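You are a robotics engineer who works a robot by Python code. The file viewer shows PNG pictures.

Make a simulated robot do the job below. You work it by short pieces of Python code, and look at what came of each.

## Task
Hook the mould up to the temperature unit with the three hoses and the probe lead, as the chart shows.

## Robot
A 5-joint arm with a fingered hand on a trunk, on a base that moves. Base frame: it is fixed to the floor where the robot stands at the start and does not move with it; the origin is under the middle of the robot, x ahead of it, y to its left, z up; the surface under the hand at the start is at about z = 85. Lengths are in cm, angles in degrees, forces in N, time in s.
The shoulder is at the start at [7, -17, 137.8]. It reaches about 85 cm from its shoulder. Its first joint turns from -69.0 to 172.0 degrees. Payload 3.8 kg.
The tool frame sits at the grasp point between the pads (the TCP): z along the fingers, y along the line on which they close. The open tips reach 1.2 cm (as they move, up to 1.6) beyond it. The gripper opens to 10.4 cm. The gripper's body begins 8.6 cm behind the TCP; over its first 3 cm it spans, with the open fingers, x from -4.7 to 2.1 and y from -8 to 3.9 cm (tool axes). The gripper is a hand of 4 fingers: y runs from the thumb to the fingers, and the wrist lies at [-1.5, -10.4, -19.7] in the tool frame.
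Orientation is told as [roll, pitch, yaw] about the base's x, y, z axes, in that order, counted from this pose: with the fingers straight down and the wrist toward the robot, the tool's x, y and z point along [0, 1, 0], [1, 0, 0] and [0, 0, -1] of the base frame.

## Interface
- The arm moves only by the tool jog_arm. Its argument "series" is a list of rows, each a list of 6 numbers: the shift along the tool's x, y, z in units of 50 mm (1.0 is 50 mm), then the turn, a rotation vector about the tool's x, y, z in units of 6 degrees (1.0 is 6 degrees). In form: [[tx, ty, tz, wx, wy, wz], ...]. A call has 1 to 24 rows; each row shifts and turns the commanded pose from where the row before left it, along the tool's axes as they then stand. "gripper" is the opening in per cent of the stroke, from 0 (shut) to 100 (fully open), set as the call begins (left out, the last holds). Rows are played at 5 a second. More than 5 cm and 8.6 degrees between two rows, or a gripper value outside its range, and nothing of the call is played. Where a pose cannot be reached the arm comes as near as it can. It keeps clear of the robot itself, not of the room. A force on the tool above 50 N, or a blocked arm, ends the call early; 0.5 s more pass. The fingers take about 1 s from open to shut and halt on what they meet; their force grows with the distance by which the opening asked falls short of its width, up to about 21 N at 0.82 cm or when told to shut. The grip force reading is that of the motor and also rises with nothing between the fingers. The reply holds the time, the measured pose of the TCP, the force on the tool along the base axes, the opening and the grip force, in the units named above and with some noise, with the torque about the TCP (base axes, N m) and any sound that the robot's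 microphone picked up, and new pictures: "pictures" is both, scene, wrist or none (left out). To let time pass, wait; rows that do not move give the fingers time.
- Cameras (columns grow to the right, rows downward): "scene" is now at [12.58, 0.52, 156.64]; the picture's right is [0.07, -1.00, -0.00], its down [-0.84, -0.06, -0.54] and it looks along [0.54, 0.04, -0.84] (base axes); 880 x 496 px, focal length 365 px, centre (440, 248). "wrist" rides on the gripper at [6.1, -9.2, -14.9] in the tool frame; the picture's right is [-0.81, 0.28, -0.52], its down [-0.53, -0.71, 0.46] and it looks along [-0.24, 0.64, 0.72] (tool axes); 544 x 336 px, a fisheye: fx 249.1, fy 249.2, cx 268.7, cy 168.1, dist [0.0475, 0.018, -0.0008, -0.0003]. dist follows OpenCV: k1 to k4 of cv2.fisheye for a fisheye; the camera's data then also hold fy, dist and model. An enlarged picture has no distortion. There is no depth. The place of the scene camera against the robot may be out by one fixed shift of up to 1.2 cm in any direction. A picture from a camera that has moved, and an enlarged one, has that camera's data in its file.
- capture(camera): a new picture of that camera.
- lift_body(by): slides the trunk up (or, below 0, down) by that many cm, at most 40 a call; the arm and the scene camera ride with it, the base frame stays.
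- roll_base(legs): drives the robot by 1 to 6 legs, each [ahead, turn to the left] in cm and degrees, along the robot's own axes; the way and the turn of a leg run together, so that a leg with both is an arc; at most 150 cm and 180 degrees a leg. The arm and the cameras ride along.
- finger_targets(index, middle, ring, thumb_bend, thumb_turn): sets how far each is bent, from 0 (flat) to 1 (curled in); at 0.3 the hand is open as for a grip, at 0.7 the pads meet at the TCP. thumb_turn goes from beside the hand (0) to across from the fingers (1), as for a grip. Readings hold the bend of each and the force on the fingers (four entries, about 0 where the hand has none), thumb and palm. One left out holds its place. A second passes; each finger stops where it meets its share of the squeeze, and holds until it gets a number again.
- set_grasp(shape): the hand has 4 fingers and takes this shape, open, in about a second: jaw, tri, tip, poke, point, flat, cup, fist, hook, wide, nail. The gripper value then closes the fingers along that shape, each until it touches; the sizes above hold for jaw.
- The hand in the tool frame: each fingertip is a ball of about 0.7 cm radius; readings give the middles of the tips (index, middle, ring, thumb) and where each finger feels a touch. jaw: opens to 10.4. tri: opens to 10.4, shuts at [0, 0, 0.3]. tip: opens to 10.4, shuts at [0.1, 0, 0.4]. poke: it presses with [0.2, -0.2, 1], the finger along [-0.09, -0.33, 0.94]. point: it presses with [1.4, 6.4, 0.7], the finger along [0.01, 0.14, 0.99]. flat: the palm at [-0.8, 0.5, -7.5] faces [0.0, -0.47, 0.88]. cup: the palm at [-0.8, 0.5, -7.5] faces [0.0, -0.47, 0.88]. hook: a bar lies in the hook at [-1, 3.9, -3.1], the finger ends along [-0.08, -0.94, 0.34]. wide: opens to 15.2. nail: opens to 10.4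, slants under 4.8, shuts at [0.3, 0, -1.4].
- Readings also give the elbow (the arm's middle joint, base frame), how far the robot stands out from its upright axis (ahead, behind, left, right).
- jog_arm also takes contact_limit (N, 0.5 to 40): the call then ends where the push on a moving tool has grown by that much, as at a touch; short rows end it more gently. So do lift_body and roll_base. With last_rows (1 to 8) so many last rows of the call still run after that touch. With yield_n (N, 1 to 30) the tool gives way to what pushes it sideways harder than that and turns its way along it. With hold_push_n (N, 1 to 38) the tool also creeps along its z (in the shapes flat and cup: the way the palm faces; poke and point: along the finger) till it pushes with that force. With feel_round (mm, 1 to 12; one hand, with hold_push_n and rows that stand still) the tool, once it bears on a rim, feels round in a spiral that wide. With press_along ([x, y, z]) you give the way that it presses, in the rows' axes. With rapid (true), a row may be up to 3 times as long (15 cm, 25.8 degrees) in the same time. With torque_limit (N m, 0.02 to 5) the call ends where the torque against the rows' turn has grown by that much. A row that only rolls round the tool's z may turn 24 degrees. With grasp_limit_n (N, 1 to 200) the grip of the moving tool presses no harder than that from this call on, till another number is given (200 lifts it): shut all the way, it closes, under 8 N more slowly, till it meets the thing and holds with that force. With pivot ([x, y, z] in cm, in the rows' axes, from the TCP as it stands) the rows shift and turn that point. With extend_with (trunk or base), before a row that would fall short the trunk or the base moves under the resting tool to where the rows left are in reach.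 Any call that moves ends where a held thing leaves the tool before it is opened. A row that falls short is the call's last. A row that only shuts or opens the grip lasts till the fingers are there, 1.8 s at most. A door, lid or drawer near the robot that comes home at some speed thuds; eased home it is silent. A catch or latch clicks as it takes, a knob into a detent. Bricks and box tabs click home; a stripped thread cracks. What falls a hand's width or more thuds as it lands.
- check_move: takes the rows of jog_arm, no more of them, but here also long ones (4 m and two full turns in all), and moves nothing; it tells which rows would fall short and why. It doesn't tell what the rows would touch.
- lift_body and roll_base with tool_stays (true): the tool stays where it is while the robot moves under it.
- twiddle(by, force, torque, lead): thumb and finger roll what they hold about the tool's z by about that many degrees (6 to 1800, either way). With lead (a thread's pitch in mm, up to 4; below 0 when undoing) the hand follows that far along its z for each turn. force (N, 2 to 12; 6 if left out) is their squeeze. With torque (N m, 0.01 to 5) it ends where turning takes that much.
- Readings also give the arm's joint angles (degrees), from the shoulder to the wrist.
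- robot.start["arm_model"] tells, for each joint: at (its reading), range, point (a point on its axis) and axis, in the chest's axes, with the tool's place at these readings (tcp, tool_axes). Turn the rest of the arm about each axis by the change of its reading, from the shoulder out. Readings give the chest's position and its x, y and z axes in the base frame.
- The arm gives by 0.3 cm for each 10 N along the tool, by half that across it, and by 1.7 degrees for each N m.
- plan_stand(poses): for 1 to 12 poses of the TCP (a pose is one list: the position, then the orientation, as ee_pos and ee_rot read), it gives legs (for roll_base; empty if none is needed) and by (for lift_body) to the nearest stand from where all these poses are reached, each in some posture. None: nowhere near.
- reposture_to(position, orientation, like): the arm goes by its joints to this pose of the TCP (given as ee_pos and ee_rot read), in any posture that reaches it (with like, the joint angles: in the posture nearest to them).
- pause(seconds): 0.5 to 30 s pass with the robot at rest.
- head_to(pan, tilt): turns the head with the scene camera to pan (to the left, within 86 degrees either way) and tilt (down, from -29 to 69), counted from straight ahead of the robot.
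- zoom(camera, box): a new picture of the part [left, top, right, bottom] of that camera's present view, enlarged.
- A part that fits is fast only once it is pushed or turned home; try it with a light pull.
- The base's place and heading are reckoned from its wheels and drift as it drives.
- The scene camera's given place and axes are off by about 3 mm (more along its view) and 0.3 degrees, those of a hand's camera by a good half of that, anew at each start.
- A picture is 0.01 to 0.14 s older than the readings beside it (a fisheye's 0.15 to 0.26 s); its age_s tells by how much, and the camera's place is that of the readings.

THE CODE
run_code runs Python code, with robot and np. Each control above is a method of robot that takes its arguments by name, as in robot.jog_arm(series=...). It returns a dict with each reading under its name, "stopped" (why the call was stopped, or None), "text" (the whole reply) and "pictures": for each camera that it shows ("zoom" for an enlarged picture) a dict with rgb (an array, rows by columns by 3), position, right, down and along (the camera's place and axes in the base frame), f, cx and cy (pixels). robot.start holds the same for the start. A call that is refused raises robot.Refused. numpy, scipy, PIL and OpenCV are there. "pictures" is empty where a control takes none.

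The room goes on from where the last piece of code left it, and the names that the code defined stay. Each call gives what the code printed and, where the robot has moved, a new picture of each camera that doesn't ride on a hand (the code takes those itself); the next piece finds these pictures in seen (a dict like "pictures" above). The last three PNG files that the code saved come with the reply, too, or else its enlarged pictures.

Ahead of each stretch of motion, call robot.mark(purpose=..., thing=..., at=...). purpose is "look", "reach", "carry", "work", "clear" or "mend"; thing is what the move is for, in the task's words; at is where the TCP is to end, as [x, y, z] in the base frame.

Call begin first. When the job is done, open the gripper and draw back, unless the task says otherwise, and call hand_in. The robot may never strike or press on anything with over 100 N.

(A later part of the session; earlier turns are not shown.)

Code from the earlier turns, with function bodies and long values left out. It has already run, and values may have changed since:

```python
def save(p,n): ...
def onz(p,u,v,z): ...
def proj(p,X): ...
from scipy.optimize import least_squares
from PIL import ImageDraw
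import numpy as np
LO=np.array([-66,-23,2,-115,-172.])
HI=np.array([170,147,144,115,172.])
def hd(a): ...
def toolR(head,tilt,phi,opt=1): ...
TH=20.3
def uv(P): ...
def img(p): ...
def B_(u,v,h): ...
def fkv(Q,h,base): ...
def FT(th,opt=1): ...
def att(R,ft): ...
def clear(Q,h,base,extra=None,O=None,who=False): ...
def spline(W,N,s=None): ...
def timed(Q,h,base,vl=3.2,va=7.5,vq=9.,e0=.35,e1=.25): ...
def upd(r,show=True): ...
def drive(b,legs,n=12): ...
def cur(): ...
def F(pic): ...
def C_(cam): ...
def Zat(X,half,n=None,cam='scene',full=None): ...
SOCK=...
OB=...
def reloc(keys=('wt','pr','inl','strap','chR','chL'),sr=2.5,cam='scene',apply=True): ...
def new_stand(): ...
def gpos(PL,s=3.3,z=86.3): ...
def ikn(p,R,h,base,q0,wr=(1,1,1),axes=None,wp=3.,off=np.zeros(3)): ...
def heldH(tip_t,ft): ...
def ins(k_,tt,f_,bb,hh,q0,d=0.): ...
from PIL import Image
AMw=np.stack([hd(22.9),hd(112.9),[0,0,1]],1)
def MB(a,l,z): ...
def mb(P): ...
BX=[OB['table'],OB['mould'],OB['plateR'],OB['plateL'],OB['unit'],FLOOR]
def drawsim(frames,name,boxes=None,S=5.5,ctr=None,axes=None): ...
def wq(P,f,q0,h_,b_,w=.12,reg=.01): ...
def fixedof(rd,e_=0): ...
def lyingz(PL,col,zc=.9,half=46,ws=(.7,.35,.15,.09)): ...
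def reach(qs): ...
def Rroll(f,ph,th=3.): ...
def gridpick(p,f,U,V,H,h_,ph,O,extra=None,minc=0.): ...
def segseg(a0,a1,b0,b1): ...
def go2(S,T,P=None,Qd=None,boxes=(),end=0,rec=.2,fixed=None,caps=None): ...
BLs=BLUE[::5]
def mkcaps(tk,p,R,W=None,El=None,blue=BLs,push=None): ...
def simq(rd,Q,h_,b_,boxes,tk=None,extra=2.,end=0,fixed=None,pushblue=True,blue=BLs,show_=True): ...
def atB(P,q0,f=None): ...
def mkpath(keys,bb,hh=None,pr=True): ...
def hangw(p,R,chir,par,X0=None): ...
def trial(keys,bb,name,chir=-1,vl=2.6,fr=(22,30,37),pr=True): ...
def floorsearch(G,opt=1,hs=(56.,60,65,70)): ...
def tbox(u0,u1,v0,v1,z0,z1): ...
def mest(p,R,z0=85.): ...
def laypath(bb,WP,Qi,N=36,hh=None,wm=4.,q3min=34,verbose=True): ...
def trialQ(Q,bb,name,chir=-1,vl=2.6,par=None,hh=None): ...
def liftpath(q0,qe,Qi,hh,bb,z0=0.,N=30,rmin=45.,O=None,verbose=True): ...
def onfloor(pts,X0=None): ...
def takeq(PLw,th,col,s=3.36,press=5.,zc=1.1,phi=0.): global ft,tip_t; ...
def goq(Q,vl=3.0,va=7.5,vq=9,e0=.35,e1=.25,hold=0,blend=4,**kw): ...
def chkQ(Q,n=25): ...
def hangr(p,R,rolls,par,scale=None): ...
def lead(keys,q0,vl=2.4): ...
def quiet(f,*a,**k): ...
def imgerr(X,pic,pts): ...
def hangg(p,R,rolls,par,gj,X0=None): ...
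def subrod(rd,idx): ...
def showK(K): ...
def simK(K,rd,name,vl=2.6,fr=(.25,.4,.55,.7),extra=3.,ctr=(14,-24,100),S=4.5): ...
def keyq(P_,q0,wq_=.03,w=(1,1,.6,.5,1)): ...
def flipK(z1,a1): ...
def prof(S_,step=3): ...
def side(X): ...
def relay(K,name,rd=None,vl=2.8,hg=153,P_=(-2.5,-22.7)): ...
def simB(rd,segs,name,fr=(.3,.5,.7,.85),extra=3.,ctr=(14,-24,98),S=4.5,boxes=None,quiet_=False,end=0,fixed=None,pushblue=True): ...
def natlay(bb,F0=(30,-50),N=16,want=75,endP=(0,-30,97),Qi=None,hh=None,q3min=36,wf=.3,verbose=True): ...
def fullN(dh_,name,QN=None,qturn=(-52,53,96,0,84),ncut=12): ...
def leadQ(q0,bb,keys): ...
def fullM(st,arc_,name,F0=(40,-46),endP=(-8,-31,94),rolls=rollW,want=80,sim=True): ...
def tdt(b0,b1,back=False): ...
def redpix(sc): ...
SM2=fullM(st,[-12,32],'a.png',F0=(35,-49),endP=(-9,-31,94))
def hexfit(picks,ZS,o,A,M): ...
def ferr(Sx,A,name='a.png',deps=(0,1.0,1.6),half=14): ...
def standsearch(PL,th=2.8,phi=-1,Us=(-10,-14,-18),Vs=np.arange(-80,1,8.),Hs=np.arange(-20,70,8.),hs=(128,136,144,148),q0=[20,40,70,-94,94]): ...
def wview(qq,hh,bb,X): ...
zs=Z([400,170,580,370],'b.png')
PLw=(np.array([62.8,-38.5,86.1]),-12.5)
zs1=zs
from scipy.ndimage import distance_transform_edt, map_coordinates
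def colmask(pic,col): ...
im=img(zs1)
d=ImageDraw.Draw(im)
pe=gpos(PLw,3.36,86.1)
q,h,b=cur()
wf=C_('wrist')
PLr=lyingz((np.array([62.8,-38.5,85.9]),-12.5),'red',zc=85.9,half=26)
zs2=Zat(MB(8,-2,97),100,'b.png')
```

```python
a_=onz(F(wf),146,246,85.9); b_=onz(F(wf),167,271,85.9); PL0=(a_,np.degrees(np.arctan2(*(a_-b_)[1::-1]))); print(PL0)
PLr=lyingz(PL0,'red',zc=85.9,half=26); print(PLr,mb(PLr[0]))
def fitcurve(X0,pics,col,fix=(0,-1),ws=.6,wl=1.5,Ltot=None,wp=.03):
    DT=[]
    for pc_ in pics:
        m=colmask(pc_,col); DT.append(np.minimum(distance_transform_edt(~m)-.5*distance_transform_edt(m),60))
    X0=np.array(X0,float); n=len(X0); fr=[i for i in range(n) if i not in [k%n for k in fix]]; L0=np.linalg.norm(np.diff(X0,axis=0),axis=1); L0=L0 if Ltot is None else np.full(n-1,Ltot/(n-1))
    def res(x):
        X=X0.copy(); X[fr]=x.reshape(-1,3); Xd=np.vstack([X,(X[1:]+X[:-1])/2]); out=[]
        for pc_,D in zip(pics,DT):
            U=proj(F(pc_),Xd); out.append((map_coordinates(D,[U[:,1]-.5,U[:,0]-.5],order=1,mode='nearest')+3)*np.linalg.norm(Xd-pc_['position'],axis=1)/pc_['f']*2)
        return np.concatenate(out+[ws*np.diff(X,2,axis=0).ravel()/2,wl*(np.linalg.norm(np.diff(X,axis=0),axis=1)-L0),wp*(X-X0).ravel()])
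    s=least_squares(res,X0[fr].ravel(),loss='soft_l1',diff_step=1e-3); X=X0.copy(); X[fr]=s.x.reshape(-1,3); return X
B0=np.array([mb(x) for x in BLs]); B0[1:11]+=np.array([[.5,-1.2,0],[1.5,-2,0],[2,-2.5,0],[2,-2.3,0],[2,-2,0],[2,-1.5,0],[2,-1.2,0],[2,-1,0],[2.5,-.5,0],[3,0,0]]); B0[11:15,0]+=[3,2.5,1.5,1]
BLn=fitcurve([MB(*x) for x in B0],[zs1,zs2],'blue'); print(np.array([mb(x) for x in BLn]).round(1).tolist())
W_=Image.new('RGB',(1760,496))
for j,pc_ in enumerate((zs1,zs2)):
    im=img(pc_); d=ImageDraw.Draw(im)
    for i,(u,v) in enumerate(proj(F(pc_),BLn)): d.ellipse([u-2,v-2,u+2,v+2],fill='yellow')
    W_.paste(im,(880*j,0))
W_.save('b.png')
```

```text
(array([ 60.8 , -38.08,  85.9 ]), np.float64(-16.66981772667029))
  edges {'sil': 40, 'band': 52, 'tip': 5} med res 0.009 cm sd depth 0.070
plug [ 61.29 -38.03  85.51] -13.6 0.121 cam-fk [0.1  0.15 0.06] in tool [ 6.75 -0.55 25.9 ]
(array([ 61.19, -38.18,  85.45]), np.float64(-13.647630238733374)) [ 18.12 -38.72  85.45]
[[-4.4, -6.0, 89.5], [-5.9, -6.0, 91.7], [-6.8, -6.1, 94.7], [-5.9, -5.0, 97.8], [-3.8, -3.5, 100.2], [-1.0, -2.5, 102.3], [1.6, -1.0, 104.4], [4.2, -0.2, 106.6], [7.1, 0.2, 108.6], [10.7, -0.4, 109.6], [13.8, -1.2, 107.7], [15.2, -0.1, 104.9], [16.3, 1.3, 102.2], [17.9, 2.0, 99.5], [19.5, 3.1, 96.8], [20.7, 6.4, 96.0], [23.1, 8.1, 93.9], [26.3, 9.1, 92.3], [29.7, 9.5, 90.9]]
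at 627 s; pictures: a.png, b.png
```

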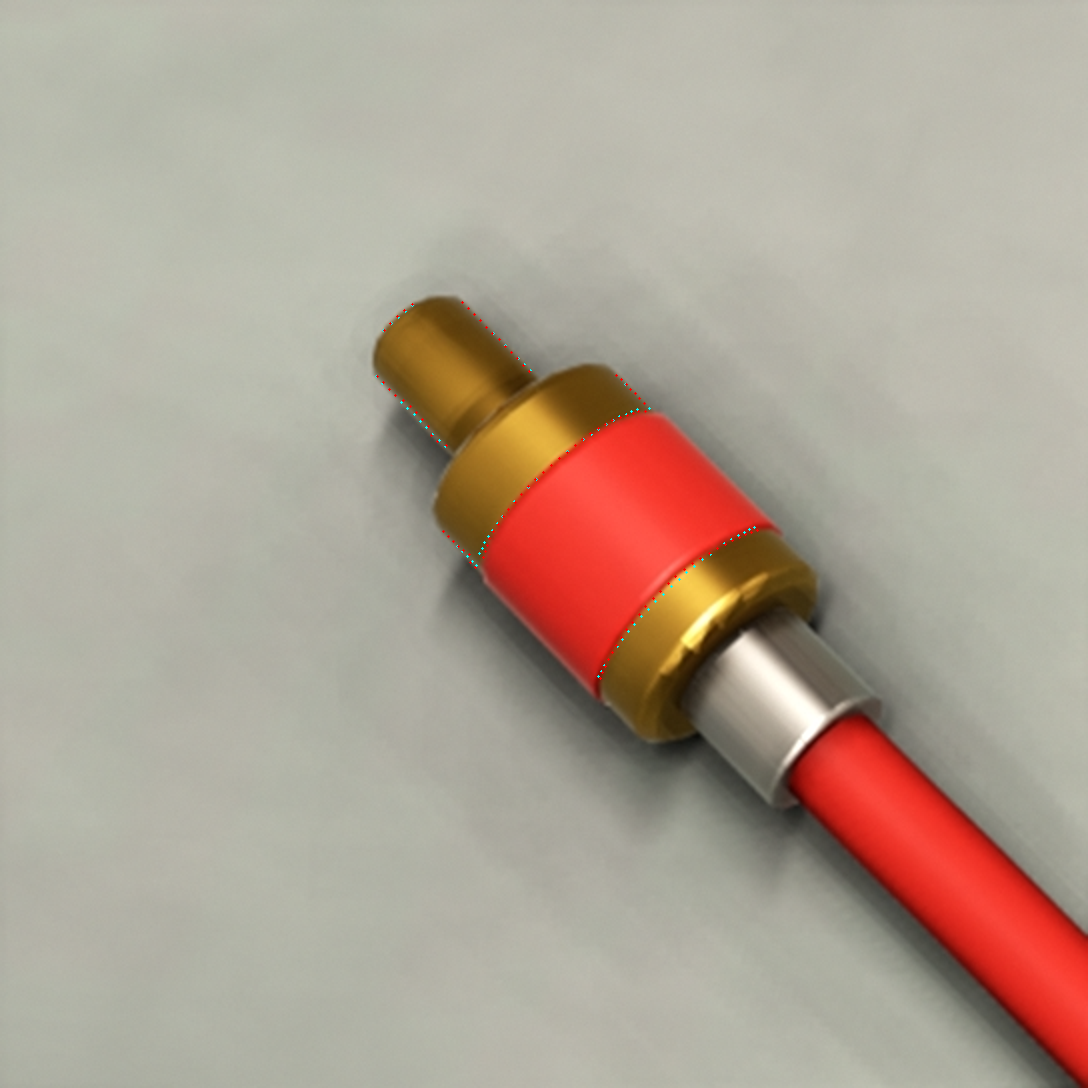

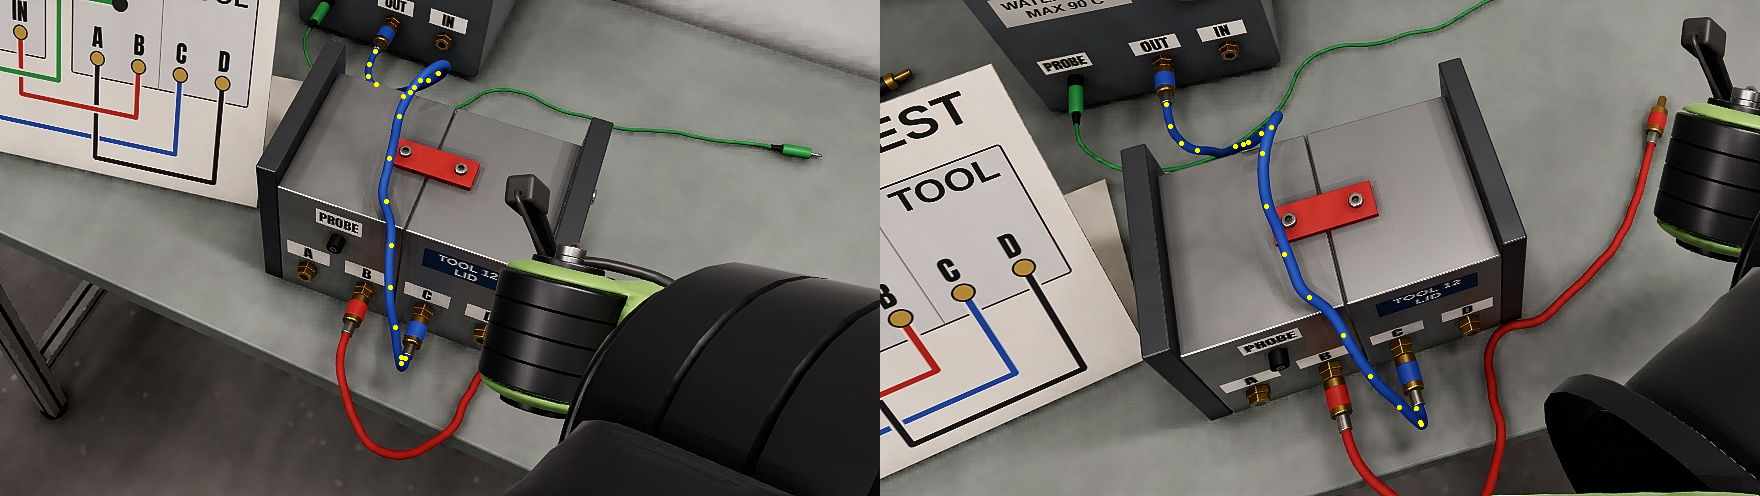

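```python
BLs_old=BLs; BLs=BLn
PLw=(np.array([61.0,-38.1,86.1]),-13.6); hI=141.
q,h,b=cur(); tipP,ftP=np.array([3.32,-.12,.5]),FT(4.)
tipn,ftn=tipP.copy(),ftP.copy()
pe=gpos(PLw,3.36,86.1); qg=ikn(pe,toolR(PLw[1],4.,-1,1),hI,b,np.array([10,29,66,-103,133.])); print(qg.round(0),att(fkv(qg,hI,b)[1],ftn))
# rod state: members with the bend to the left, held end eased into B
rB=subrod(SM2[1][1],[0,1,2,4,5,7,8,10]); rB.t=0; rB.v*=0
x1=rB.x[:,0,1].copy(); xB=SOCK['B'][0]+(1.6-5.8)*hd(22.9); qq0=rB.q[:,0,0].copy()
go2(rB,2.0,lambda t:x1+(xB-x1)*np.clip(t,0,1)[:,None],lambda t:np.repeat(qq0[None],len(t),0),boxes=BX+[OB['pC']]); rB.v*=0; fxB=fixedof(rB,0)
print([mb(x).round(0).tolist() for x in rB.x[:,:,-2].T], mb(PLw[0]-5.8*hd(PLw[1])))
def dirM(hdg,pitch): return hd(22.9+hdg)*np.cos(np.radians(pitch))+np.array([0,0,np.sin(np.radians(pitch))])
def keypath(q0,keys,hh,bb,qe=None,reg=.004):
    KQ=[np.array(q0,float)]
    for P_,hg,pt,w_ in keys: KQ.append(wq(MB(*P_),dirM(hg,pt),KQ[-1],hh,bb,w=w_,reg=reg))
    return KQ+([] if qe is None else [qe])
def showQ(Q,hh,bb,st=1,O=None):
    for x in list(Q[::st]):
        p,R,_=fkv(x,hh,bb); a=att(R,ftn); print(np.round(x).astype(int),mb(p).round(1),'hdgM %.0f pitch %.0f phi %.0f'%(a[0]-22.9,a[1],a[2]),{k:v[0] for k,v in clear(x,hh,bb,heldH(tipn,ftn),O=O,who=True).items() if v[0]<2.5})
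qI=ins('IN',tipn,ftn,b,hI,[40,5,45,-90,115],d=-3.0)[0]
keysI=[((13,-35,93),-30,15,.05),((8,-29,106),-20,40,.05),((6,-18,120),-10,55,.05),((14,-6,123),0,40,.05),((23,0,114),0,20,.05),((26.5,2.5,101),-3,5,.08)]
KI=keypath(qg,keysI,hI,b,qI); showQ(KI,hI,b)
```

```text
[  11.   28.   68. -108.  137.] [-13.7  -0.2  -0.5]
[[11.0, -36.0, 86.0], [11.0, -35.0, 86.0], [10.0, -36.0, 86.0], [13.0, -35.0, 86.0], [10.0, -36.0, 86.0], [13.0, -35.0, 86.0], [12.0, -35.0, 86.0], [13.0, -35.0, 86.0]] [ 13.31 -35.12  86.1 ]
[  11   28   68 -108  137] [ 15.2 -36.6  86.1] hdgM -37 pitch -0 phi -0 {'table': -0.1}
[  -7   33  104 -110  147] [ 13. -35.  93.] hdgM -30 pitch 16 phi 7 {}
[ -23   42  138 -110  161] [  9.6 -29.6 104.1] hdgM -24 pitch 31 phi 21 {}
[   8   24  139 -110    4] [ 15.9 -17.5 112.6] hdgM 105 pitch -25 phi -2 {}
[  20    9  139 -110   58] [ 19.   -4.1 120.5] hdgM 67 pitch 30 phi -2 {}
[  21    2  121 -110  113] [ 23.   0. 114.] hdgM -1 pitch 28 phi 47 {}
[  30    0   84 -106  117] [ 26.5   2.5 101. ] hdgM -3 pitch 5 phi 40 {}
[ 33   0  60 -90 117] [27.2  2.9 91. ] hdgM -3 pitch -0 phi 38 {'unit': 1.2, 'blue3': 0.4}
at 627 s; pictures: none, as the robot has not moved
```

```python
def amin(l,z,hh,bb):
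    def g(x):
        p,R,_=fkv(x,hh,bb); m=mb(p); f=AMw.T@R@ftn; return np.r_[m[1]-l,m[2]-z,.03*(m[0]+60),8*max(abs(np.arctan2(f[1],f[0])+.2)-.5,0),8*max(.2-f[2],0)]
    r=least_squares(g,np.array([0,30,120,-100,140.]),bounds=(LO+5,np.minimum(HI-5,[200,200,138,200,200]))); p,R,_=fkv(r.x,hh,bb); return mb(p).round(0).tolist(),r.x.round(0).astype(int).tolist(),att(R,ftn).round(0).tolist()
for hh in (141,148):
    for l,z in ((-35,100),(-30,110),(-25,118),(-15,120),(-5,120),(0,116)):
        print(hh,amin(l,z,hh,b))
print(mb(fkv(q,141,b)[2]['Sh']))
for u in (-14,-18,-22):
    for v in (-28,-20,-12):
        for H in (20,28,36):
            row=[]
            for hh in (126,130,134,138):
                bb=B_(u,v,H); qi,ph,er=ins('IN',tipn,ftn,bb,hh,[35,30,55,-95,130],d=1.05)
                if er<.05 and qi[2]>=34 and qi[3]>-109 and 20<ph<40:
                    row.append('h%d phi %3.0f q%s %.1f'%(hh,ph,qi.round(0).astype(int).tolist(),clear(qi,hh,bb,None,O={k:OB[k] for k in ('mould','plateR','plateL','strap')})))
            if row: print(u,v,H,' | '.join(row))
```

```text
141 ([1.0, -35.0, 100.0], [-38, 48, 138, -110, 141], [26.0, 12.0, -2.0])
141 ([15.0, -30.0, 110.0], [-15, 51, 138, -110, 125], [40.0, 25.0, -4.0])
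141 ([22.0, -25.0, 118.0], [3, 45, 138, -110, 120], [40.0, 38.0, 1.0])
141 ([23.0, -15.0, 120.0], [14, 28, 138, -110, 108], [40.0, 43.0, 16.0])
141 ([-7.0, -5.0, 120.0], [-52, 58, 138, 23, 125], [40.0, 90.0, 85.0])
141 ([10.0, -0.0, 116.0], [-28, -18, 138, -27, 76], [40.0, 79.0, 35.0])
148 ([-13.0, -35.0, 100.0], [-57, 36, 136, -97, 167], [-2.0, 9.0, 10.0])
148 ([8.0, -30.0, 110.0], [-24, 45, 138, -110, 120], [40.0, 12.0, -0.0])
148 ([17.0, -25.0, 118.0], [-6, 42, 138, -110, 118], [40.0, 28.0, 3.0])
148 ([19.0, -15.0, 120.0], [5, 25, 138, -110, 107], [40.0, 33.0, 18.0])
148 ([3.0, -5.0, 120.0], [-45, -4, 131, 7, 89], [40.0, 90.0, 38.0])
148 ([7.0, -0.0, 116.0], [-33, -18, 138, -38, 76], [40.0, 64.0, 38.0])
[-22.09 -18.8  141.01]
-14 -28 20 h126 phi  40 q[57, -2, 45, -98, 115] 1.7 | h130 phi  40 q[56, -2, 38, -90, 115] 5.1
-14 -28 28 h126 phi  35 q[53, 6, 54, -105, 117] 0.4 | h130 phi  35 q[51, 5, 49, -98, 117] 3.2 | h134 phi  35 q[51, 5, 41, -90, 117] 6.7
-14 -28 36 h130 phi  29 q[47, 13, 55, -104, 119] 2.3 | h134 phi  29 q[47, 13, 49, -97, 120] 5.6 | h138 phi  30 q[47, 12, 39, -88, 120] 9.0
-14 -20 20 h126 phi  35 q[51, 4, 56, -105, 110] -0.2 | h130 phi  35 q[50, 4, 51, -99, 110] 3.1 | h134 phi  35 q[50, 4, 44, -91, 110] 6.6
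-14 -20 28 h130 phi  30 q[46, 12, 59, -104, 112] 1.5 | h134 phi  30 q[45, 11, 52, -97, 113] 5.0 | h138 phi  30 q[45, 11, 44, -89, 113] 8.2
-14 -20 36 h134 phi  23 q[40, 19, 58, -103, 116] 4.0 | h138 phi  24 q[40, 18, 50, -95, 117] 7.3
-14 -12 20 h130 phi  30 q[46, 11, 58, -103, 105] 1.7 | h134 phi  30 q[45, 10, 51, -96, 106] 5.3 | h138 phi  31 q[46, 10, 42, -87, 106] 8.4
-14 -12 28 h130 phi  24 q[41, 18, 64, -108, 108] 0.4 | h134 phi  24 q[40, 18, 59, -101, 109] 3.8 | h138 phi  24 q[40, 17, 51, -93, 109] 7.2
-18 -28 36 h126 phi  30 q[58, 15, 41, -100, 116] 3.8
-18 -20 28 h126 phi  31 q[56, 13, 45, -101, 110] 2.8 | h130 phi  31 q[56, 13, 38, -94, 110] 6.3
-18 -20 36 h126 phi  24 q[51, 21, 52, -107, 112] 1.2 | h130 phi  24 q[50, 20, 47, -100, 113] 4.5 | h134 phi  25 q[50, 20, 39, -92, 113] 7.8
-18 -12 20 h126 phi  32 q[58, 11, 43, -99, 103] 3.4 | h130 phi  32 q[57, 11, 35, -91, 104] 6.8
-18 -12 28 h126 phi  26 q[52, 20, 52, -105, 105] 1.2 | h130 phi  26 q[51, 19, 47, -98, 106] 4.5 | h134 phi  26 q[51, 18, 38, -90, 106] 7.8
-18 -12 36 h138 phi  20 q[45, 25, 36, -87, 110] 8.4
-22 -12 36 h126 phi  22 q[57, 28, 38, -98, 104] 4.9
at 627 s; pictures: none, as the robot has not moved
```

```python
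def wq2(P,f,q0,h_,b_,w=.05,reg=.006):
    def g(x):
        p,R,_=fkv(x,h_,b_); return np.r_[p-P,w*57.3*(R@ftn-f),reg*(x-q0),.5*max(x[2]-136,0),.5*max(-108-x[3],0)]
    return least_squares(g,np.clip(q0,LO+5.1,HI-5.1),bounds=(LO+5,HI-5)).x
def keypath(q0,keys,hh,bb,qe=None,reg=.006):
    KQ=[np.array(q0,float)]
    for P_,hg,pt,w_ in keys: KQ.append(wq2(MB(*P_),dirM(hg,pt),KQ[-1],hh,bb,w=w_,reg=reg))
    return KQ+([] if qe is None else [qe])
BXB=BX+[OB['pC'],OB['sD'],OB['sMP'],OB['sC']]
def simI(segs,name,fr=(.25,.4,.55,.7,.85),rd=None,fx=None,boxes=None):
    ns=[max(np.atleast_2d(s_[0]).shape[0],np.atleast_2d(s_[2]).shape[0],np.size(s_[1])) for s_ in segs]; Q=np.vstack([np.broadcast_to(s_[0],(n,5)) for s_,n in zip(segs,ns)])
    Hs=np.concatenate([np.broadcast_to(s_[1],n) for s_,n in zip(segs,ns)]); Bs=np.vstack([np.broadcast_to(s_[2],(n,3)) for s_,n in zip(segs,ns)])
    r2,o,M=quiet(simq,rd or rB,Q,Hs,Bs,boxes or BXB,extra=1.5,end=1,fixed=fx or fxB,pushblue=False,blue=BLs); n=len(Q); T=np.array([np.linalg.norm(x[2],axis=1) for x in o[1:]])
    for i in range(2,len(M),3): print('t%.1f'%o[i+1][0],mb(fkv(Q[min(i,n-1)],Hs[min(i,n-1)],Bs[min(i,n-1)])[0]).round(0),'pitch %.1f..%.1f yaw %.1f..%.1f pull %.1f'%(M[i,:,1].min(),M[i,:,1].max(),M[i,:,2].min(),M[i,:,2].max(),T[i].max()))
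    drawsim([o[int(n*x)] for x in fr]+[o[-1]],name,ctr=(10,-12,102),S=5); return r2,o,M
keysI=[((14,-35,93),-30,15,.05),((13,-32,104),-15,25,.03),((19,-25,114),0,35,.03),((22,-13,117),0,35,.03),((24,-2,113),0,22,.05),((26.5,2.5,101),-3,5,.08)]
KI=keypath(qg,keysI,hI,b,qI); showQ(KI,hI,b)
QI=timed(spline(KI,40),hI,b,vl=2.4,vq=9,e1=.2)
SI=simI([(QI,hI,b)],'a.png')
```

```text
[  11   28   68 -108  137] [ 15.2 -36.6  86.1] hdgM -37 pitch -0 phi -0 {'table': -0.1}
[  -7   33  103 -108  147] [ 14. -35.  93.] hdgM -29 pitch 17 phi 8 {}
[ -19   45  132 -108  150] [ 13. -32. 104.] hdgM -12 pitch 30 phi 11 {}
[  -3   43  137 -108  127] [ 19.6 -25.1 113.6] hdgM 10 pitch 37 phi 7 {}
[  11   23  136 -108  119] [ 22.1 -13.  117. ] hdgM 1 pitch 41 phi 31 {}
[  20    5  120 -108  113] [ 24.  -2. 113.] hdgM -1 pitch 29 phi 44 {}
[  30    0   85 -106  117] [ 26.5   2.5 101. ] hdgM -3 pitch 5 phi 40 {}
[ 33   0  60 -90 117] [27.2  2.9 91. ] hdgM -3 pitch -0 phi 38 {'unit': 1.2, 'blue3': 0.4}
t0.6 [ 15. -36.  88.] pitch 0.6..1.2 yaw -0.9..0.2 pull 0.2
t1.2 [ 14. -35.  94.] pitch 0.6..1.6 yaw -0.3..0.2 pull 0.3
t1.8 [ 12. -34. 100.] pitch 0.7..1.7 yaw -0.2..0.4 pull 0.3
t2.4 [ 14. -31. 106.] pitch 1.2..1.7 yaw 0.3..0.9 pull 0.4
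t3.0 [ 18. -28. 111.] pitch 1.1..1.5 yaw 0.6..1.1 pull 0.5
t3.6 [ 21. -22. 115.] pitch 0.9..1.3 yaw -0.1..0.4 pull 0.6
t4.2 [ 22. -16. 117.] pitch -0.2..0.2 yaw -2.3..-1.5 pull 0.9
t4.8 [ 23.  -9. 116.] pitch -2.4..-1.1 yaw -4.7..-1.7 pull 1.4
t5.4 [ 24.  -3. 113.] pitch -5.7..-4.5 yaw -6.2..-4.4 pull 2.5
t6.0 [ 25.   2. 108.] pitch -12.0..-8.8 yaw -10.4..-8.2 pull 5.4
t6.6 [ 26.   2. 101.] pitch -23.0..-2.4 yaw -11.3..-0.6 pull 9.1
t7.2 [27.  3. 94.] pitch -7.4..-3.4 yaw 0.6..2.1 pull 1.4
t7.8 [27.  3. 91.] pitch -7.7..-3.2 yaw 0.5..2.5 pull 1.4
t8.4 [27.  3. 91.] pitch -6.7..-3.0 yaw 0.5..1.8 pull 1.1
t9.0 [27.  3. 91.] pitch -6.8..-3.1 yaw 0.5..1.8 pull 1.1
at 627 s; pictures: none, as the robot has not moved
```

View /tmp/a.png

```text
The path /tmp/a.png does not exist. Please provide a valid path.
```

```python
o=SI[1]; n=len(QI); drawsim([o[int(n*x)] for x in (.25,.4,.55,.7,.85)]+[o[-1]],'b.png',ctr=(10,-12,102),S=5)
print(np.array([mb(x) for x in o[-1][1][0]]).round(1).tolist())
import os; print(os.getcwd())
```

```text
[[1.5, -0.0, 89.5], [-4.3, -0.0, 89.5], [-6.7, -0.2, 90.2], [-8.1, -0.6, 92.2], [-8.3, -1.1, 94.6], [-7.7, -1.6, 96.9], [-6.4, -2.1, 98.9], [-4.8, -2.6, 100.6], [-2.9, -3.2, 102.0], [-0.7, -4.0, 102.9], [1.6, -4.8, 103.2], [3.8, -5.6, 103.0], [6.1, -5.2, 102.3], [8.0, -3.9, 101.8], [9.7, -2.3, 102.3], [11.8, -1.0, 102.7], [14.0, -0.2, 102.6], [16.2, 0.4, 101.7], [17.8, 0.9, 99.9], [18.9, 1.4, 97.8], [19.8, 1.9, 95.5], [20.9, 2.5, 93.4], [22.5, 3.0, 91.7], [24.8, 3.3, 90.9], [30.6, 3.0, 90.9]]
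/workdir/runs/start0
at 627 s; pictures: none, as the robot has not moved
```

View /workdir/runs/start0/b.png

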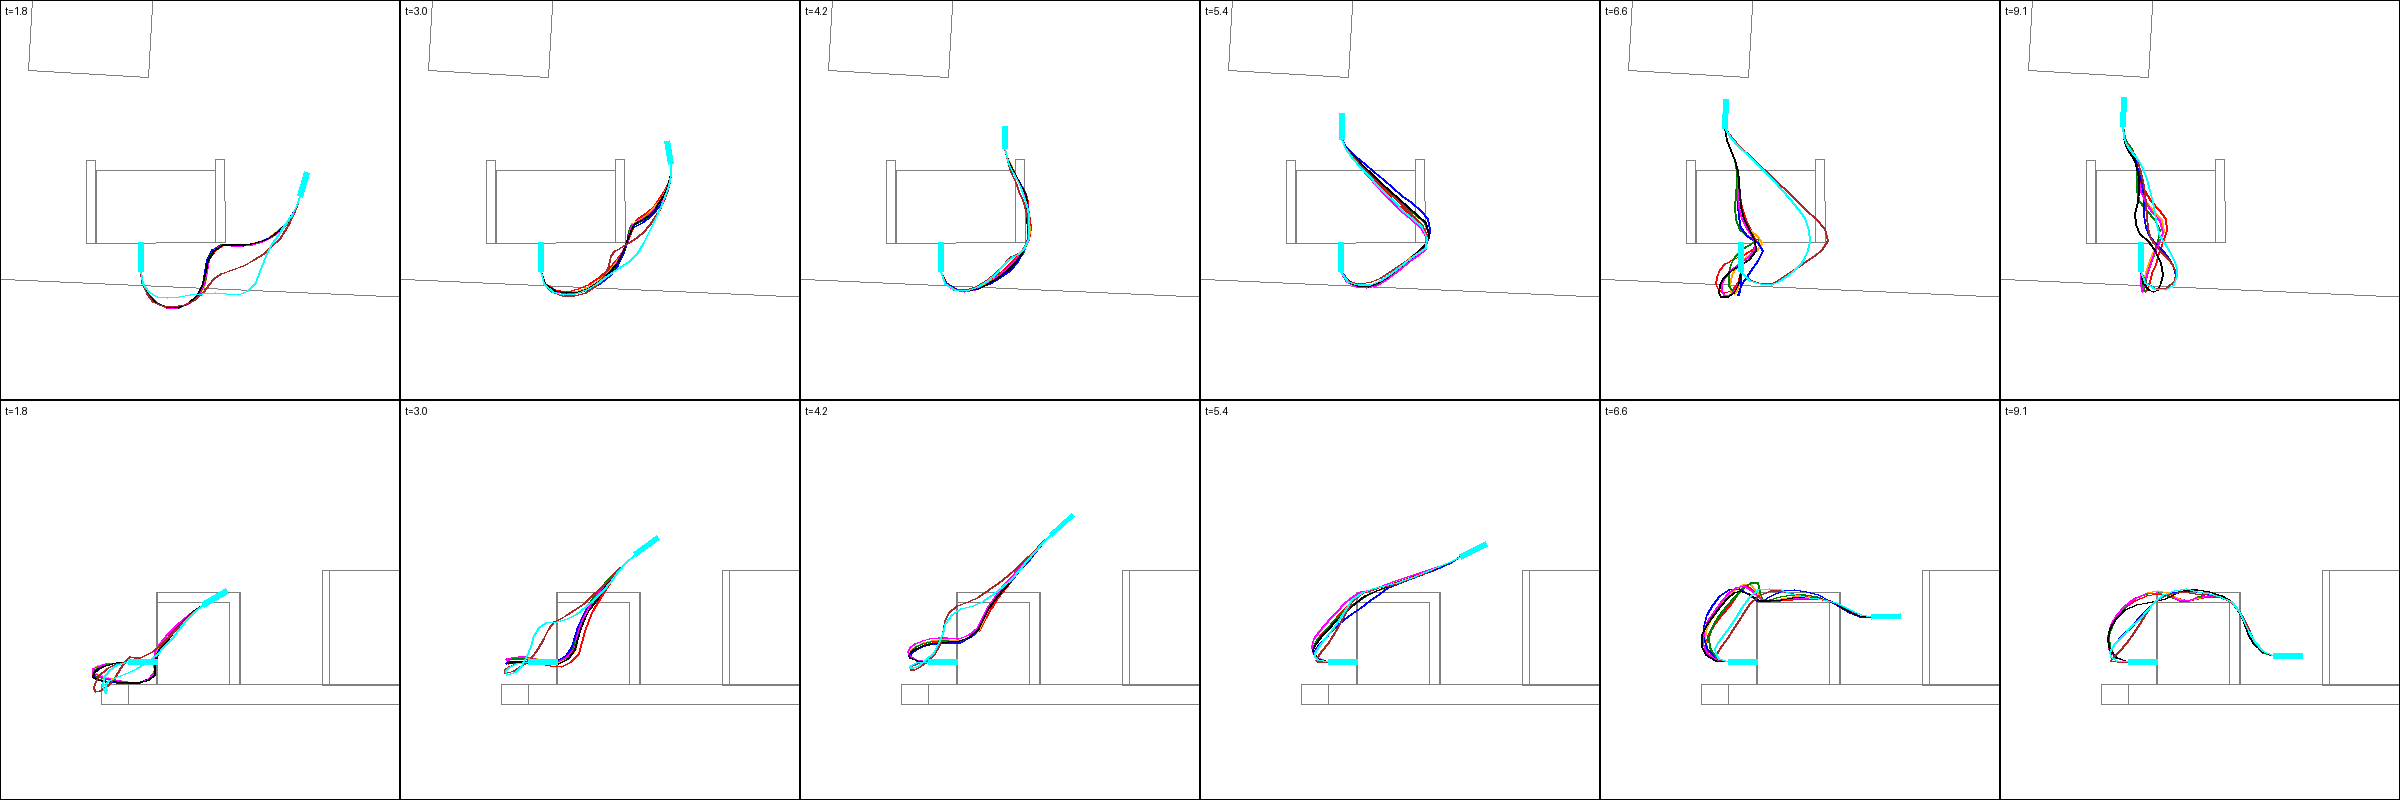

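```python
print(np.linalg.norm(np.diff(BLs,axis=0),axis=1).sum(), rB.l[1:-1].sum())
def ease(n): return (1-np.cos(np.linspace(0,np.pi,n)))/2
def basepath(b0,leg,n): return drive(b0,[leg],200)[np.round(200*ease(n)).astype(int)]
K1=keypath(qg,[((14,-35,92),-30,12,.05),((12,-33,100),-20,25,.03)],hI,b); showQ(K1,hI,b)
back=17.; B1=basepath(b,[-back,0],10); bk=B1[-1]; print(mb(fkv(K1[-1],hI,bk)[0]))
B2=basepath(bk,[back,0],12)
qT=wq2(MB(21,1,114),dirM(0,25),np.array([18,8,122,-108,113.]),hI,b); print(qT.round(0),mb(fkv(qT,hI,bk)[0]).round(1))
K2=keypath(K1[-1],[((0,-32,109),-10,33,.03),((3,-19,115),0,38,.03)],hI,bk,qT); showQ(K2,hI,bk)
qI1=ins('IN',tipn,ftn,b,hI,qI,d=-1.0)[0]; qI2=ins('IN',tipn,ftn,b,hI,qI,d=1.0)[0]
K3=keypath(qT,[((25,2,106),0,5,.05),((27.5,2.5,97),-3,-5,.08)],hI,b,qI1); showQ(K3,hI,b)
def TQ(K,hh,bb,vl=2.4): return timed(spline(K,40),hh,bb,vl=vl,vq=9,e1=.2)
segs=[(TQ(K1,hI,b),hI,b),(K1[-1],hI,B1),(TQ(K2,hI,bk),hI,bk),(qT,hI,B2),(TQ(K3,hI,b),hI,b),(np.array([qI1]*6),hI,b),(np.linspace(qI1,qI2,6),hI,b)]
SI=simI(segs,'a.png',fr=(.25,.4,.5,.65,.78))
```

```text
62.29075402303174 53.350805781550974
[  11   28   68 -108  137] [ 15.2 -36.6  86.1] hdgM -37 pitch -0 phi -0 {'table': -0.1}
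[  -5   32  100 -108  145] [ 14. -35.  92.] hdgM -28 pitch 14 phi 7 {}
[ -18   41  125 -108  151] [ 12. -33. 100.] hdgM -19 pitch 26 phi 11 {}
[ -3.81 -39.25 100.  ]
[  18.    0.  126. -108.  112.] [  5.2  -5.2 114. ]
[ -18   41  125 -108  151] [ -3.8 -39.2 100. ] hdgM -19 pitch 26 phi 11 {}
[ -11   40  137 -108  141] [  0.3 -32.1 108.7] hdgM -7 pitch 34 phi 17 {}
[   8   22  138 -108  105] [  3.8 -18.9 114.5] hdgM 18 pitch 36 phi 20 {}
[  18    0  126 -108  112] [  5.2  -5.2 114. ] hdgM -1 pitch 30 phi 50 {}
[  18    0  126 -108  112] [ 21.   1. 114.] hdgM -1 pitch 30 phi 50 {}
[  25    1  101 -108  114] [ 25.   2. 106.] hdgM -1 pitch 14 phi 43 {}
[  38    1   64 -104  116] [27.5  2.5 97. ] hdgM -3 pitch -5 phi 36 {}
[ 38   1  52 -87 117] [29.2  2.8 91. ] hdgM -3 pitch 0 phi 38 {'unit': -0.0, 'sIN': 1.0, 'blue3': 0.9}
t0.6 [ 15. -36.  88.] pitch 0.6..1.2 yaw -0.8..0.2 pull 0.2
t1.2 [ 14. -35.  93.] pitch 0.7..1.6 yaw -0.5..0.2 pull 0.3
t1.8 [ 13. -34.  98.] pitch 0.7..1.7 yaw -0.4..0.3 pull 0.3
t2.4 [ 12. -33. 100.] pitch 0.7..1.7 yaw -0.4..0.3 pull 0.3
t3.0 [  8. -35. 100.] pitch 0.9..1.8 yaw -0.3..0.5 pull 0.3
t3.6 [  0. -38. 100.] pitch 1.1..1.9 yaw 0.1..0.9 pull 0.3
t4.2 [ -4. -39. 100.] pitch 1.2..2.0 yaw 0.3..1.0 pull 0.3
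t4.8 [ -3. -37. 102.] pitch 1.0..2.1 yaw -0.1..0.6 pull 0.3
t5.4 [ -0. -33. 107.] pitch 1.4..2.0 yaw -0.3..0.6 pull 0.3
t6.0 [  1. -29. 112.] pitch 1.5..2.0 yaw -0.2..0.5 pull 0.4
t6.6 [  3. -22. 115.] pitch 1.3..2.1 yaw -0.5..0.1 pull 0.4
t7.2 [  4. -15. 114.] pitch 0.5..1.7 yaw -1.3..-0.7 pull 0.4
t7.8 [  5.  -9. 114.] pitch 1.1..2.6 yaw -2.3..0.4 pull 0.4
t8.4 [  5.  -5. 114.] pitch 0.9..1.6 yaw -2.6..-0.4 pull 0.4
t9.0 [  6.  -5. 114.] pitch 0.7..2.0 yaw -2.5..-0.3 pull 0.4
t9.6 [ 12.  -3. 114.] pitch -0.1..0.7 yaw -1.7..0.4 pull 0.4
t10.2 [ 18.  -0. 114.] pitch -2.4..0.4 yaw -2.0..-0.2 pull 0.6
t10.8 [ 21.   1. 114.] pitch -2.5..0.2 yaw -2.0..-0.3 pull 0.5
t11.4 [ 23.   1. 111.] pitch -4.9..0.0 yaw -2.4..-0.4 pull 0.8
t12.0 [ 25.   2. 105.] pitch -1.6..-0.2 yaw -1.7..-0.4 pull 0.4
t12.6 [27.  2. 99.] pitch -3.4..-2.8 yaw 0.0..1.6 pull 0.7
t13.2 [29.  3. 93.] pitch -7.4..-5.0 yaw 1.5..2.8 pull 1.9
t13.8 [29.  3. 91.] pitch -7.8..-3.9 yaw 1.5..2.4 pull 1.8
t14.4 [29.  3. 91.] pitch -7.0..-3.9 yaw 1.5..2.1 pull 1.5
t15.0 [29.  3. 91.] pitch -7.7..-3.8 yaw 1.7..2.5 pull 2.0
t15.6 [30.  3. 91.] pitch -8.2..-3.9 yaw 1.5..2.1 pull 2.1
t16.2 [31.  3. 91.] pitch -8.3..-3.2 yaw 1.2..1.8 pull 2.2
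t16.8 [31.  3. 91.] pitch -8.4..-3.0 yaw 1.1..1.8 pull 2.3
t17.3 [31.  3. 91.] pitch -8.8..-3.0 yaw 1.1..1.9 pull 2.5
at 627 s; pictures: none, as the robot has not moved
```

View /workdir/runs/start0/a.png

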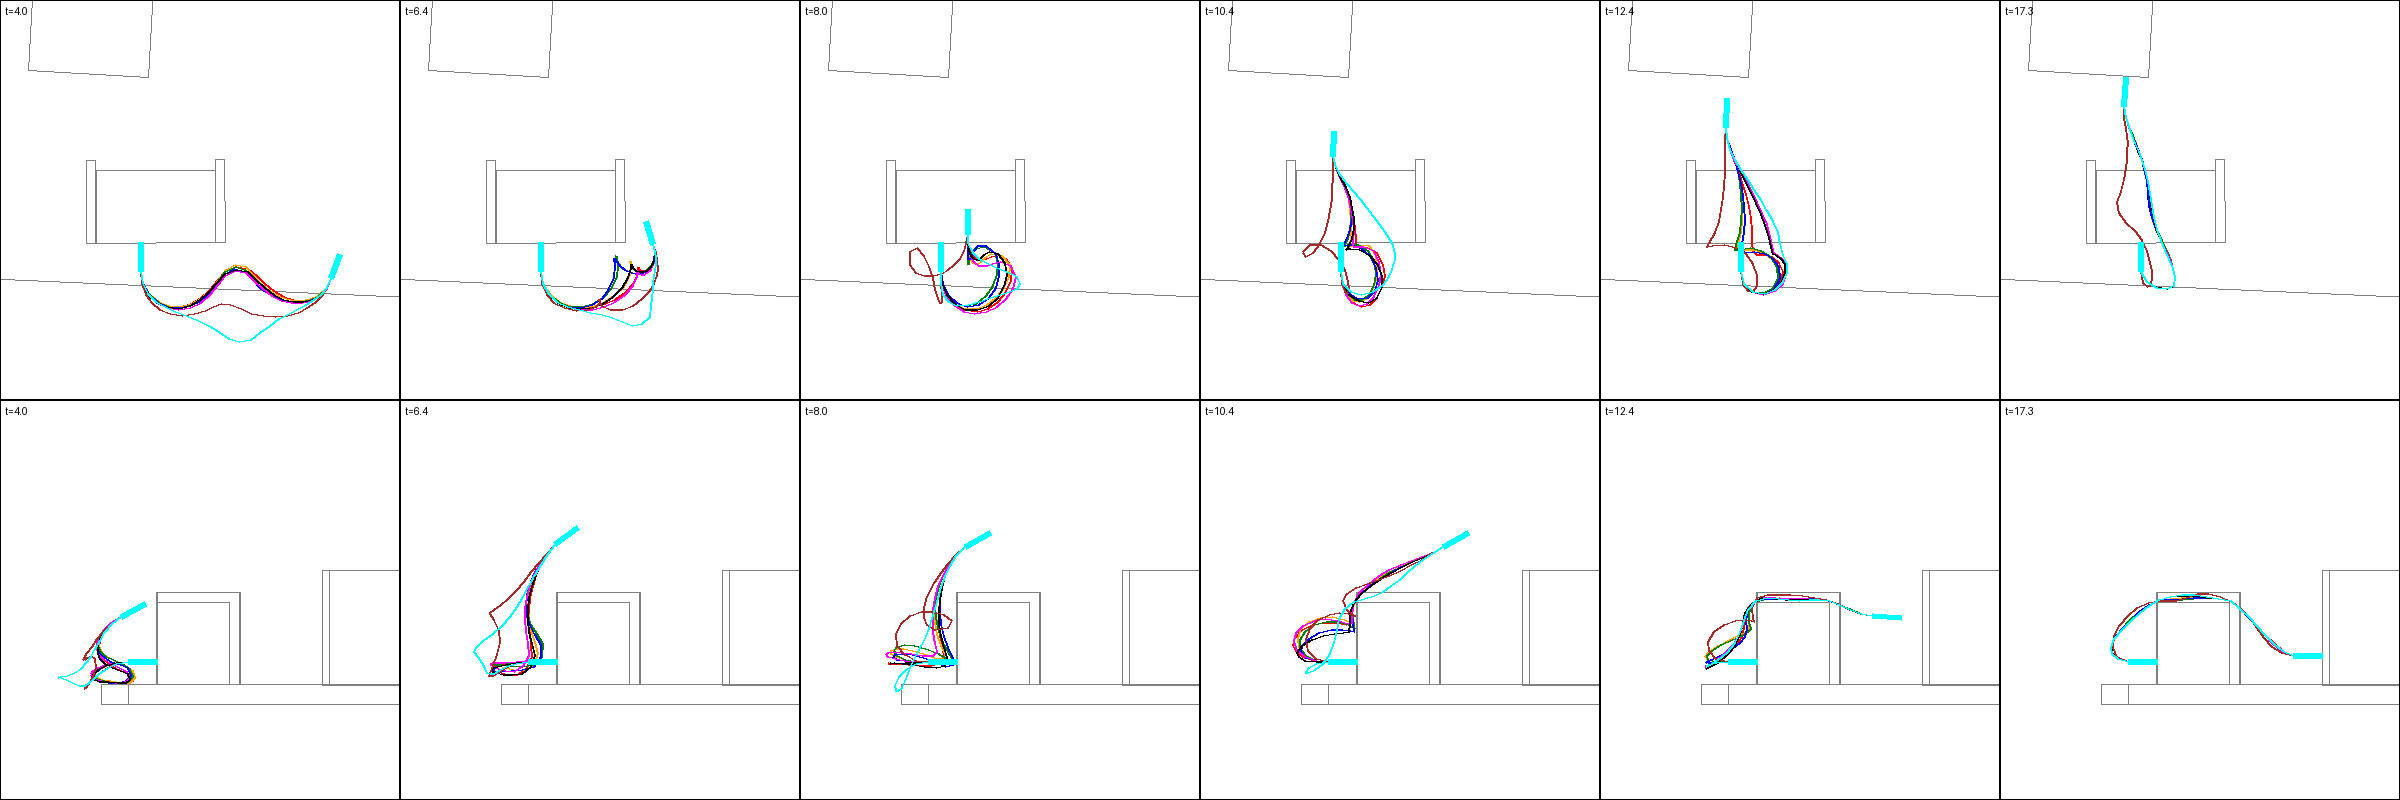

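```python
def simI(segs,name,fr=(.25,.4,.55,.7,.85),rd=None,fx=None,boxes=None,blue=None,st=4,ctr=(10,-8,104)):
    ns=[max(np.atleast_2d(s_[0]).shape[0],np.atleast_2d(s_[2]).shape[0],np.size(s_[1])) for s_ in segs]; Q=np.vstack([np.broadcast_to(s_[0],(n,5)) for s_,n in zip(segs,ns)])
    Hs=np.concatenate([np.broadcast_to(s_[1],n) for s_,n in zip(segs,ns)]); Bs=np.vstack([np.broadcast_to(s_[2],(n,3)) for s_,n in zip(segs,ns)])
    r2,o,M=quiet(simq,rd or rB,Q,Hs,Bs,boxes or BXB,extra=1.,end=1,fixed=fx or fxB,pushblue=False,blue=BLs if blue is None else blue); n=len(Q); T=np.array([np.linalg.norm(x[2],axis=1) for x in o[1:]])
    for i in range(2,len(M),st): j=min(i,n-1); sl=slice(max(i-st+1,0),i+1); print('t%.1f'%o[i+1][0],mb(fkv(Q[j],Hs[j],Bs[j])[0]).round(0),'pitch %.1f..%.1f yaw %.1f..%.1f pull %.1f'%(M[sl,:,1].min(),M[sl,:,1].max(),M[sl,:,2].min(),M[sl,:,2].max(),T[sl].max()))
    drawsim([o[int(n*x)] for x in fr]+[o[-1]],name,ctr=ctr,S=5); Image.open(name).save(name); return r2,o,M
back=24.; B1=basepath(b,[-back,0],12); bk=B1[-1]; B2=basepath(bk,[back,0],14); print(mb(fkv(K1[-1],hI,bk)[0]))
qT=wq2(MB(23,3,120),dirM(0,35),np.array([18,8,122,-108,113.]),hI,b); showQ([qT],hI,b)
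K2=keypath(K1[-1],[((-5,-34,110),-10,35,.03),((0,-21,119),0,45,.03)],hI,bk,qT); showQ(K2,hI,bk)
K3=keypath(qT,[((29,2.5,114),0,20,.05),((29.5,2.5,106),0,5,.05),((28.5,2.5,97),-3,-3,.08)],hI,b,qI1); showQ(K3,hI,b)
segs=[(TQ(K1,hI,b),hI,b),(K1[-1],hI,B1),(TQ(K2,hI,bk),hI,bk),(qT,hI,B2),(TQ(K3,hI,b),hI,b),(np.array([qI1]*4),hI,b),(np.linspace(qI1,qI2,5),hI,b)]
SI=simI(segs,'a.png',fr=(.28,.42,.52,.68,.78),blue=BLs[:4])
```

```text
[-10.32 -41.82 100.  ]
[  24   -1  126 -108  110] [ 23.   3. 120.] hdgM -1 pitch 36 phi 53 {}
[ -18   41  125 -108  151] [-10.3 -41.8 100. ] hdgM -19 pitch 26 phi 11 {}
[  -8   40  136 -108  141] [ -4.9 -34.  109.9] hdgM -9 pitch 36 phi 20 {}
[  14   22  137 -108  114] [  0.3 -21.  118.8] hdgM 6 pitch 44 phi 29 {}
[  24   -1  126 -108  110] [  0.7  -5.8 120. ] hdgM -1 pitch 36 phi 53 {}
[  24   -1  126 -108  110] [ 23.   3. 120.] hdgM -1 pitch 36 phi 53 {}
[  32    2  103 -108  112] [ 29.    2.5 114. ] hdgM -1 pitch 24 phi 46 {}
[  36    2   84 -108  113] [ 29.5   2.5 106. ] hdgM -0 pitch 8 phi 40 {'unit': 1.9, 'gauge': 0.9}
[  39    1   63 -101  116] [28.5  2.5 97. ] hdgM -3 pitch -3 phi 36 {}
[ 38   1  52 -87 117] [29.2  2.8 91. ] hdgM -3 pitch 0 phi 38 {'unit': -0.0, 'sIN': 1.0, 'blue3': 0.9}
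t0.6 [ 15. -36.  88.] pitch 0.5..1.2 yaw -1.9..0.2 pull 0.2
t1.4 [ 13. -34.  95.] pitch 0.7..1.7 yaw -0.8..0.3 pull 0.3
t2.2 [ 12. -33. 100.] pitch 0.6..1.7 yaw -0.4..0.3 pull 0.3
t3.0 [  8. -35. 100.] pitch 0.7..1.9 yaw -0.4..0.5 pull 0.3
t3.8 [ -4. -39. 100.] pitch 1.0..2.0 yaw -0.2..1.3 pull 0.3
t4.6 [-10. -42. 100.] pitch 1.2..2.2 yaw 1.0..2.1 pull 0.4
t5.4 [ -8. -39. 104.] pitch 1.3..2.3 yaw 0.4..2.1 pull 0.4
t6.2 [ -5. -33. 111.] pitch 1.6..2.2 yaw -0.0..1.1 pull 0.4
t7.0 [ -2. -27. 117.] pitch 1.3..2.1 yaw -0.2..0.5 pull 0.4
t7.8 [  1. -18. 119.] pitch 0.8..1.9 yaw -1.1..-0.0 pull 0.4
t8.6 [  1.  -9. 120.] pitch 0.4..1.5 yaw -1.7..-0.1 pull 0.4
t9.4 [  1.  -6. 120.] pitch 0.2..1.5 yaw -1.8..-0.6 pull 0.3
t10.2 [  5.  -4. 120.] pitch -0.1..1.5 yaw -1.8..-0.6 pull 0.3
t11.0 [ 16.   0. 120.] pitch -0.2..1.1 yaw -2.3..-0.5 pull 0.6
t11.8 [ 23.   3. 120.] pitch -0.6..0.3 yaw -1.9..-0.1 pull 0.8
t12.6 [ 25.   3. 118.] pitch -0.6..0.1 yaw -1.1..-0.2 pull 0.8
t13.4 [ 30.   2. 110.] pitch -0.7..0.3 yaw -1.2..0.3 pull 0.9
t14.2 [ 29.   2. 101.] pitch -2.2..0.4 yaw -1.2..0.7 pull 0.6
t15.0 [29.  3. 93.] pitch -7.3..-2.2 yaw 0.2..2.8 pull 2.1
t15.8 [29.  3. 91.] pitch -7.3..-2.5 yaw 0.3..2.6 pull 1.8
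t16.6 [30.  3. 91.] pitch -6.9..-2.5 yaw 0.3..2.0 pull 1.7
t17.4 [31.  3. 91.] pitch -7.6..-2.6 yaw 0.4..1.9 pull 2.2
at 627 s; pictures: none, as the robot has not moved
```

```python
print(SI[2][-1,:,1].round(1), SI[2][-10,:,1].round(1)); Image.open('a.png').save('b.png')
for k in range(8): print([mb(x).round(0).astype(int).tolist() for x in SI[1][-1][1][k][1:-1:2]])
```

```text
[-2.3 -3.9 -3.6 -6.7 -2.8 -7.  -3.9 -7.3] [-2.5 -3.8 -3.1 -5.7 -3.5 -6.  -3.6 -6.8]
[[-4, 0, 90], [-8, 0, 92], [-6, 0, 97], [-3, 0, 100], [2, -2, 102], [6, -4, 103], [10, -3, 102], [14, 0, 102], [18, 1, 100], [21, 2, 97], [24, 3, 93], [29, 3, 91]]
[[-4, 0, 90], [-8, 0, 93], [-6, 1, 97], [-3, 1, 100], [1, 0, 103], [6, -2, 104], [10, -1, 102], [14, 1, 102], [18, 2, 100], [21, 2, 97], [24, 3, 93], [29, 3, 91]]
[[-4, 0, 90], [-8, -2, 92], [-6, -4, 97], [-3, -4, 100], [1, -3, 102], [5, 0, 102], [9, 2, 103], [14, 1, 103], [18, 1, 100], [21, 1, 96], [24, 2, 93], [29, 3, 91]]
[[-4, 0, 90], [-7, -3, 91], [-7, -7, 94], [-4, -7, 98], [0, -5, 101], [4, -3, 102], [9, -2, 103], [14, -1, 102], [18, 0, 100], [21, 1, 97], [25, 2, 93], [29, 3, 91]]
[[-4, 0, 90], [-8, -1, 92], [-6, -3, 97], [-2, -2, 100], [2, -1, 102], [5, 2, 103], [10, 2, 105], [14, 1, 103], [18, 1, 100], [21, 2, 96], [24, 3, 93], [29, 3, 91]]
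[[-4, 0, 90], [-7, -3, 91], [-7, -7, 94], [-4, -7, 98], [0, -5, 101], [4, -3, 103], [9, -2, 103], [14, -2, 102], [18, 0, 100], [21, 1, 97], [25, 2, 93], [29, 3, 91]]
[[-4, 0, 90], [-7, -2, 92], [-6, -3, 97], [-3, -3, 100], [2, -1, 102], [6, 2, 102], [10, 3, 103], [14, 1, 103], [18, 1, 100], [21, 1, 96], [24, 2, 93], [29, 3, 91]]
[[-4, 0, 90], [-7, -3, 91], [-7, -7, 94], [-4, -7, 98], [0, -5, 101], [4, -3, 103], [9, -2, 103], [14, -2, 102], [18, 0, 100], [21, 1, 97], [25, 2, 93], [29, 3, 91]]
at 627 s; pictures: none, as the robot has not moved
```

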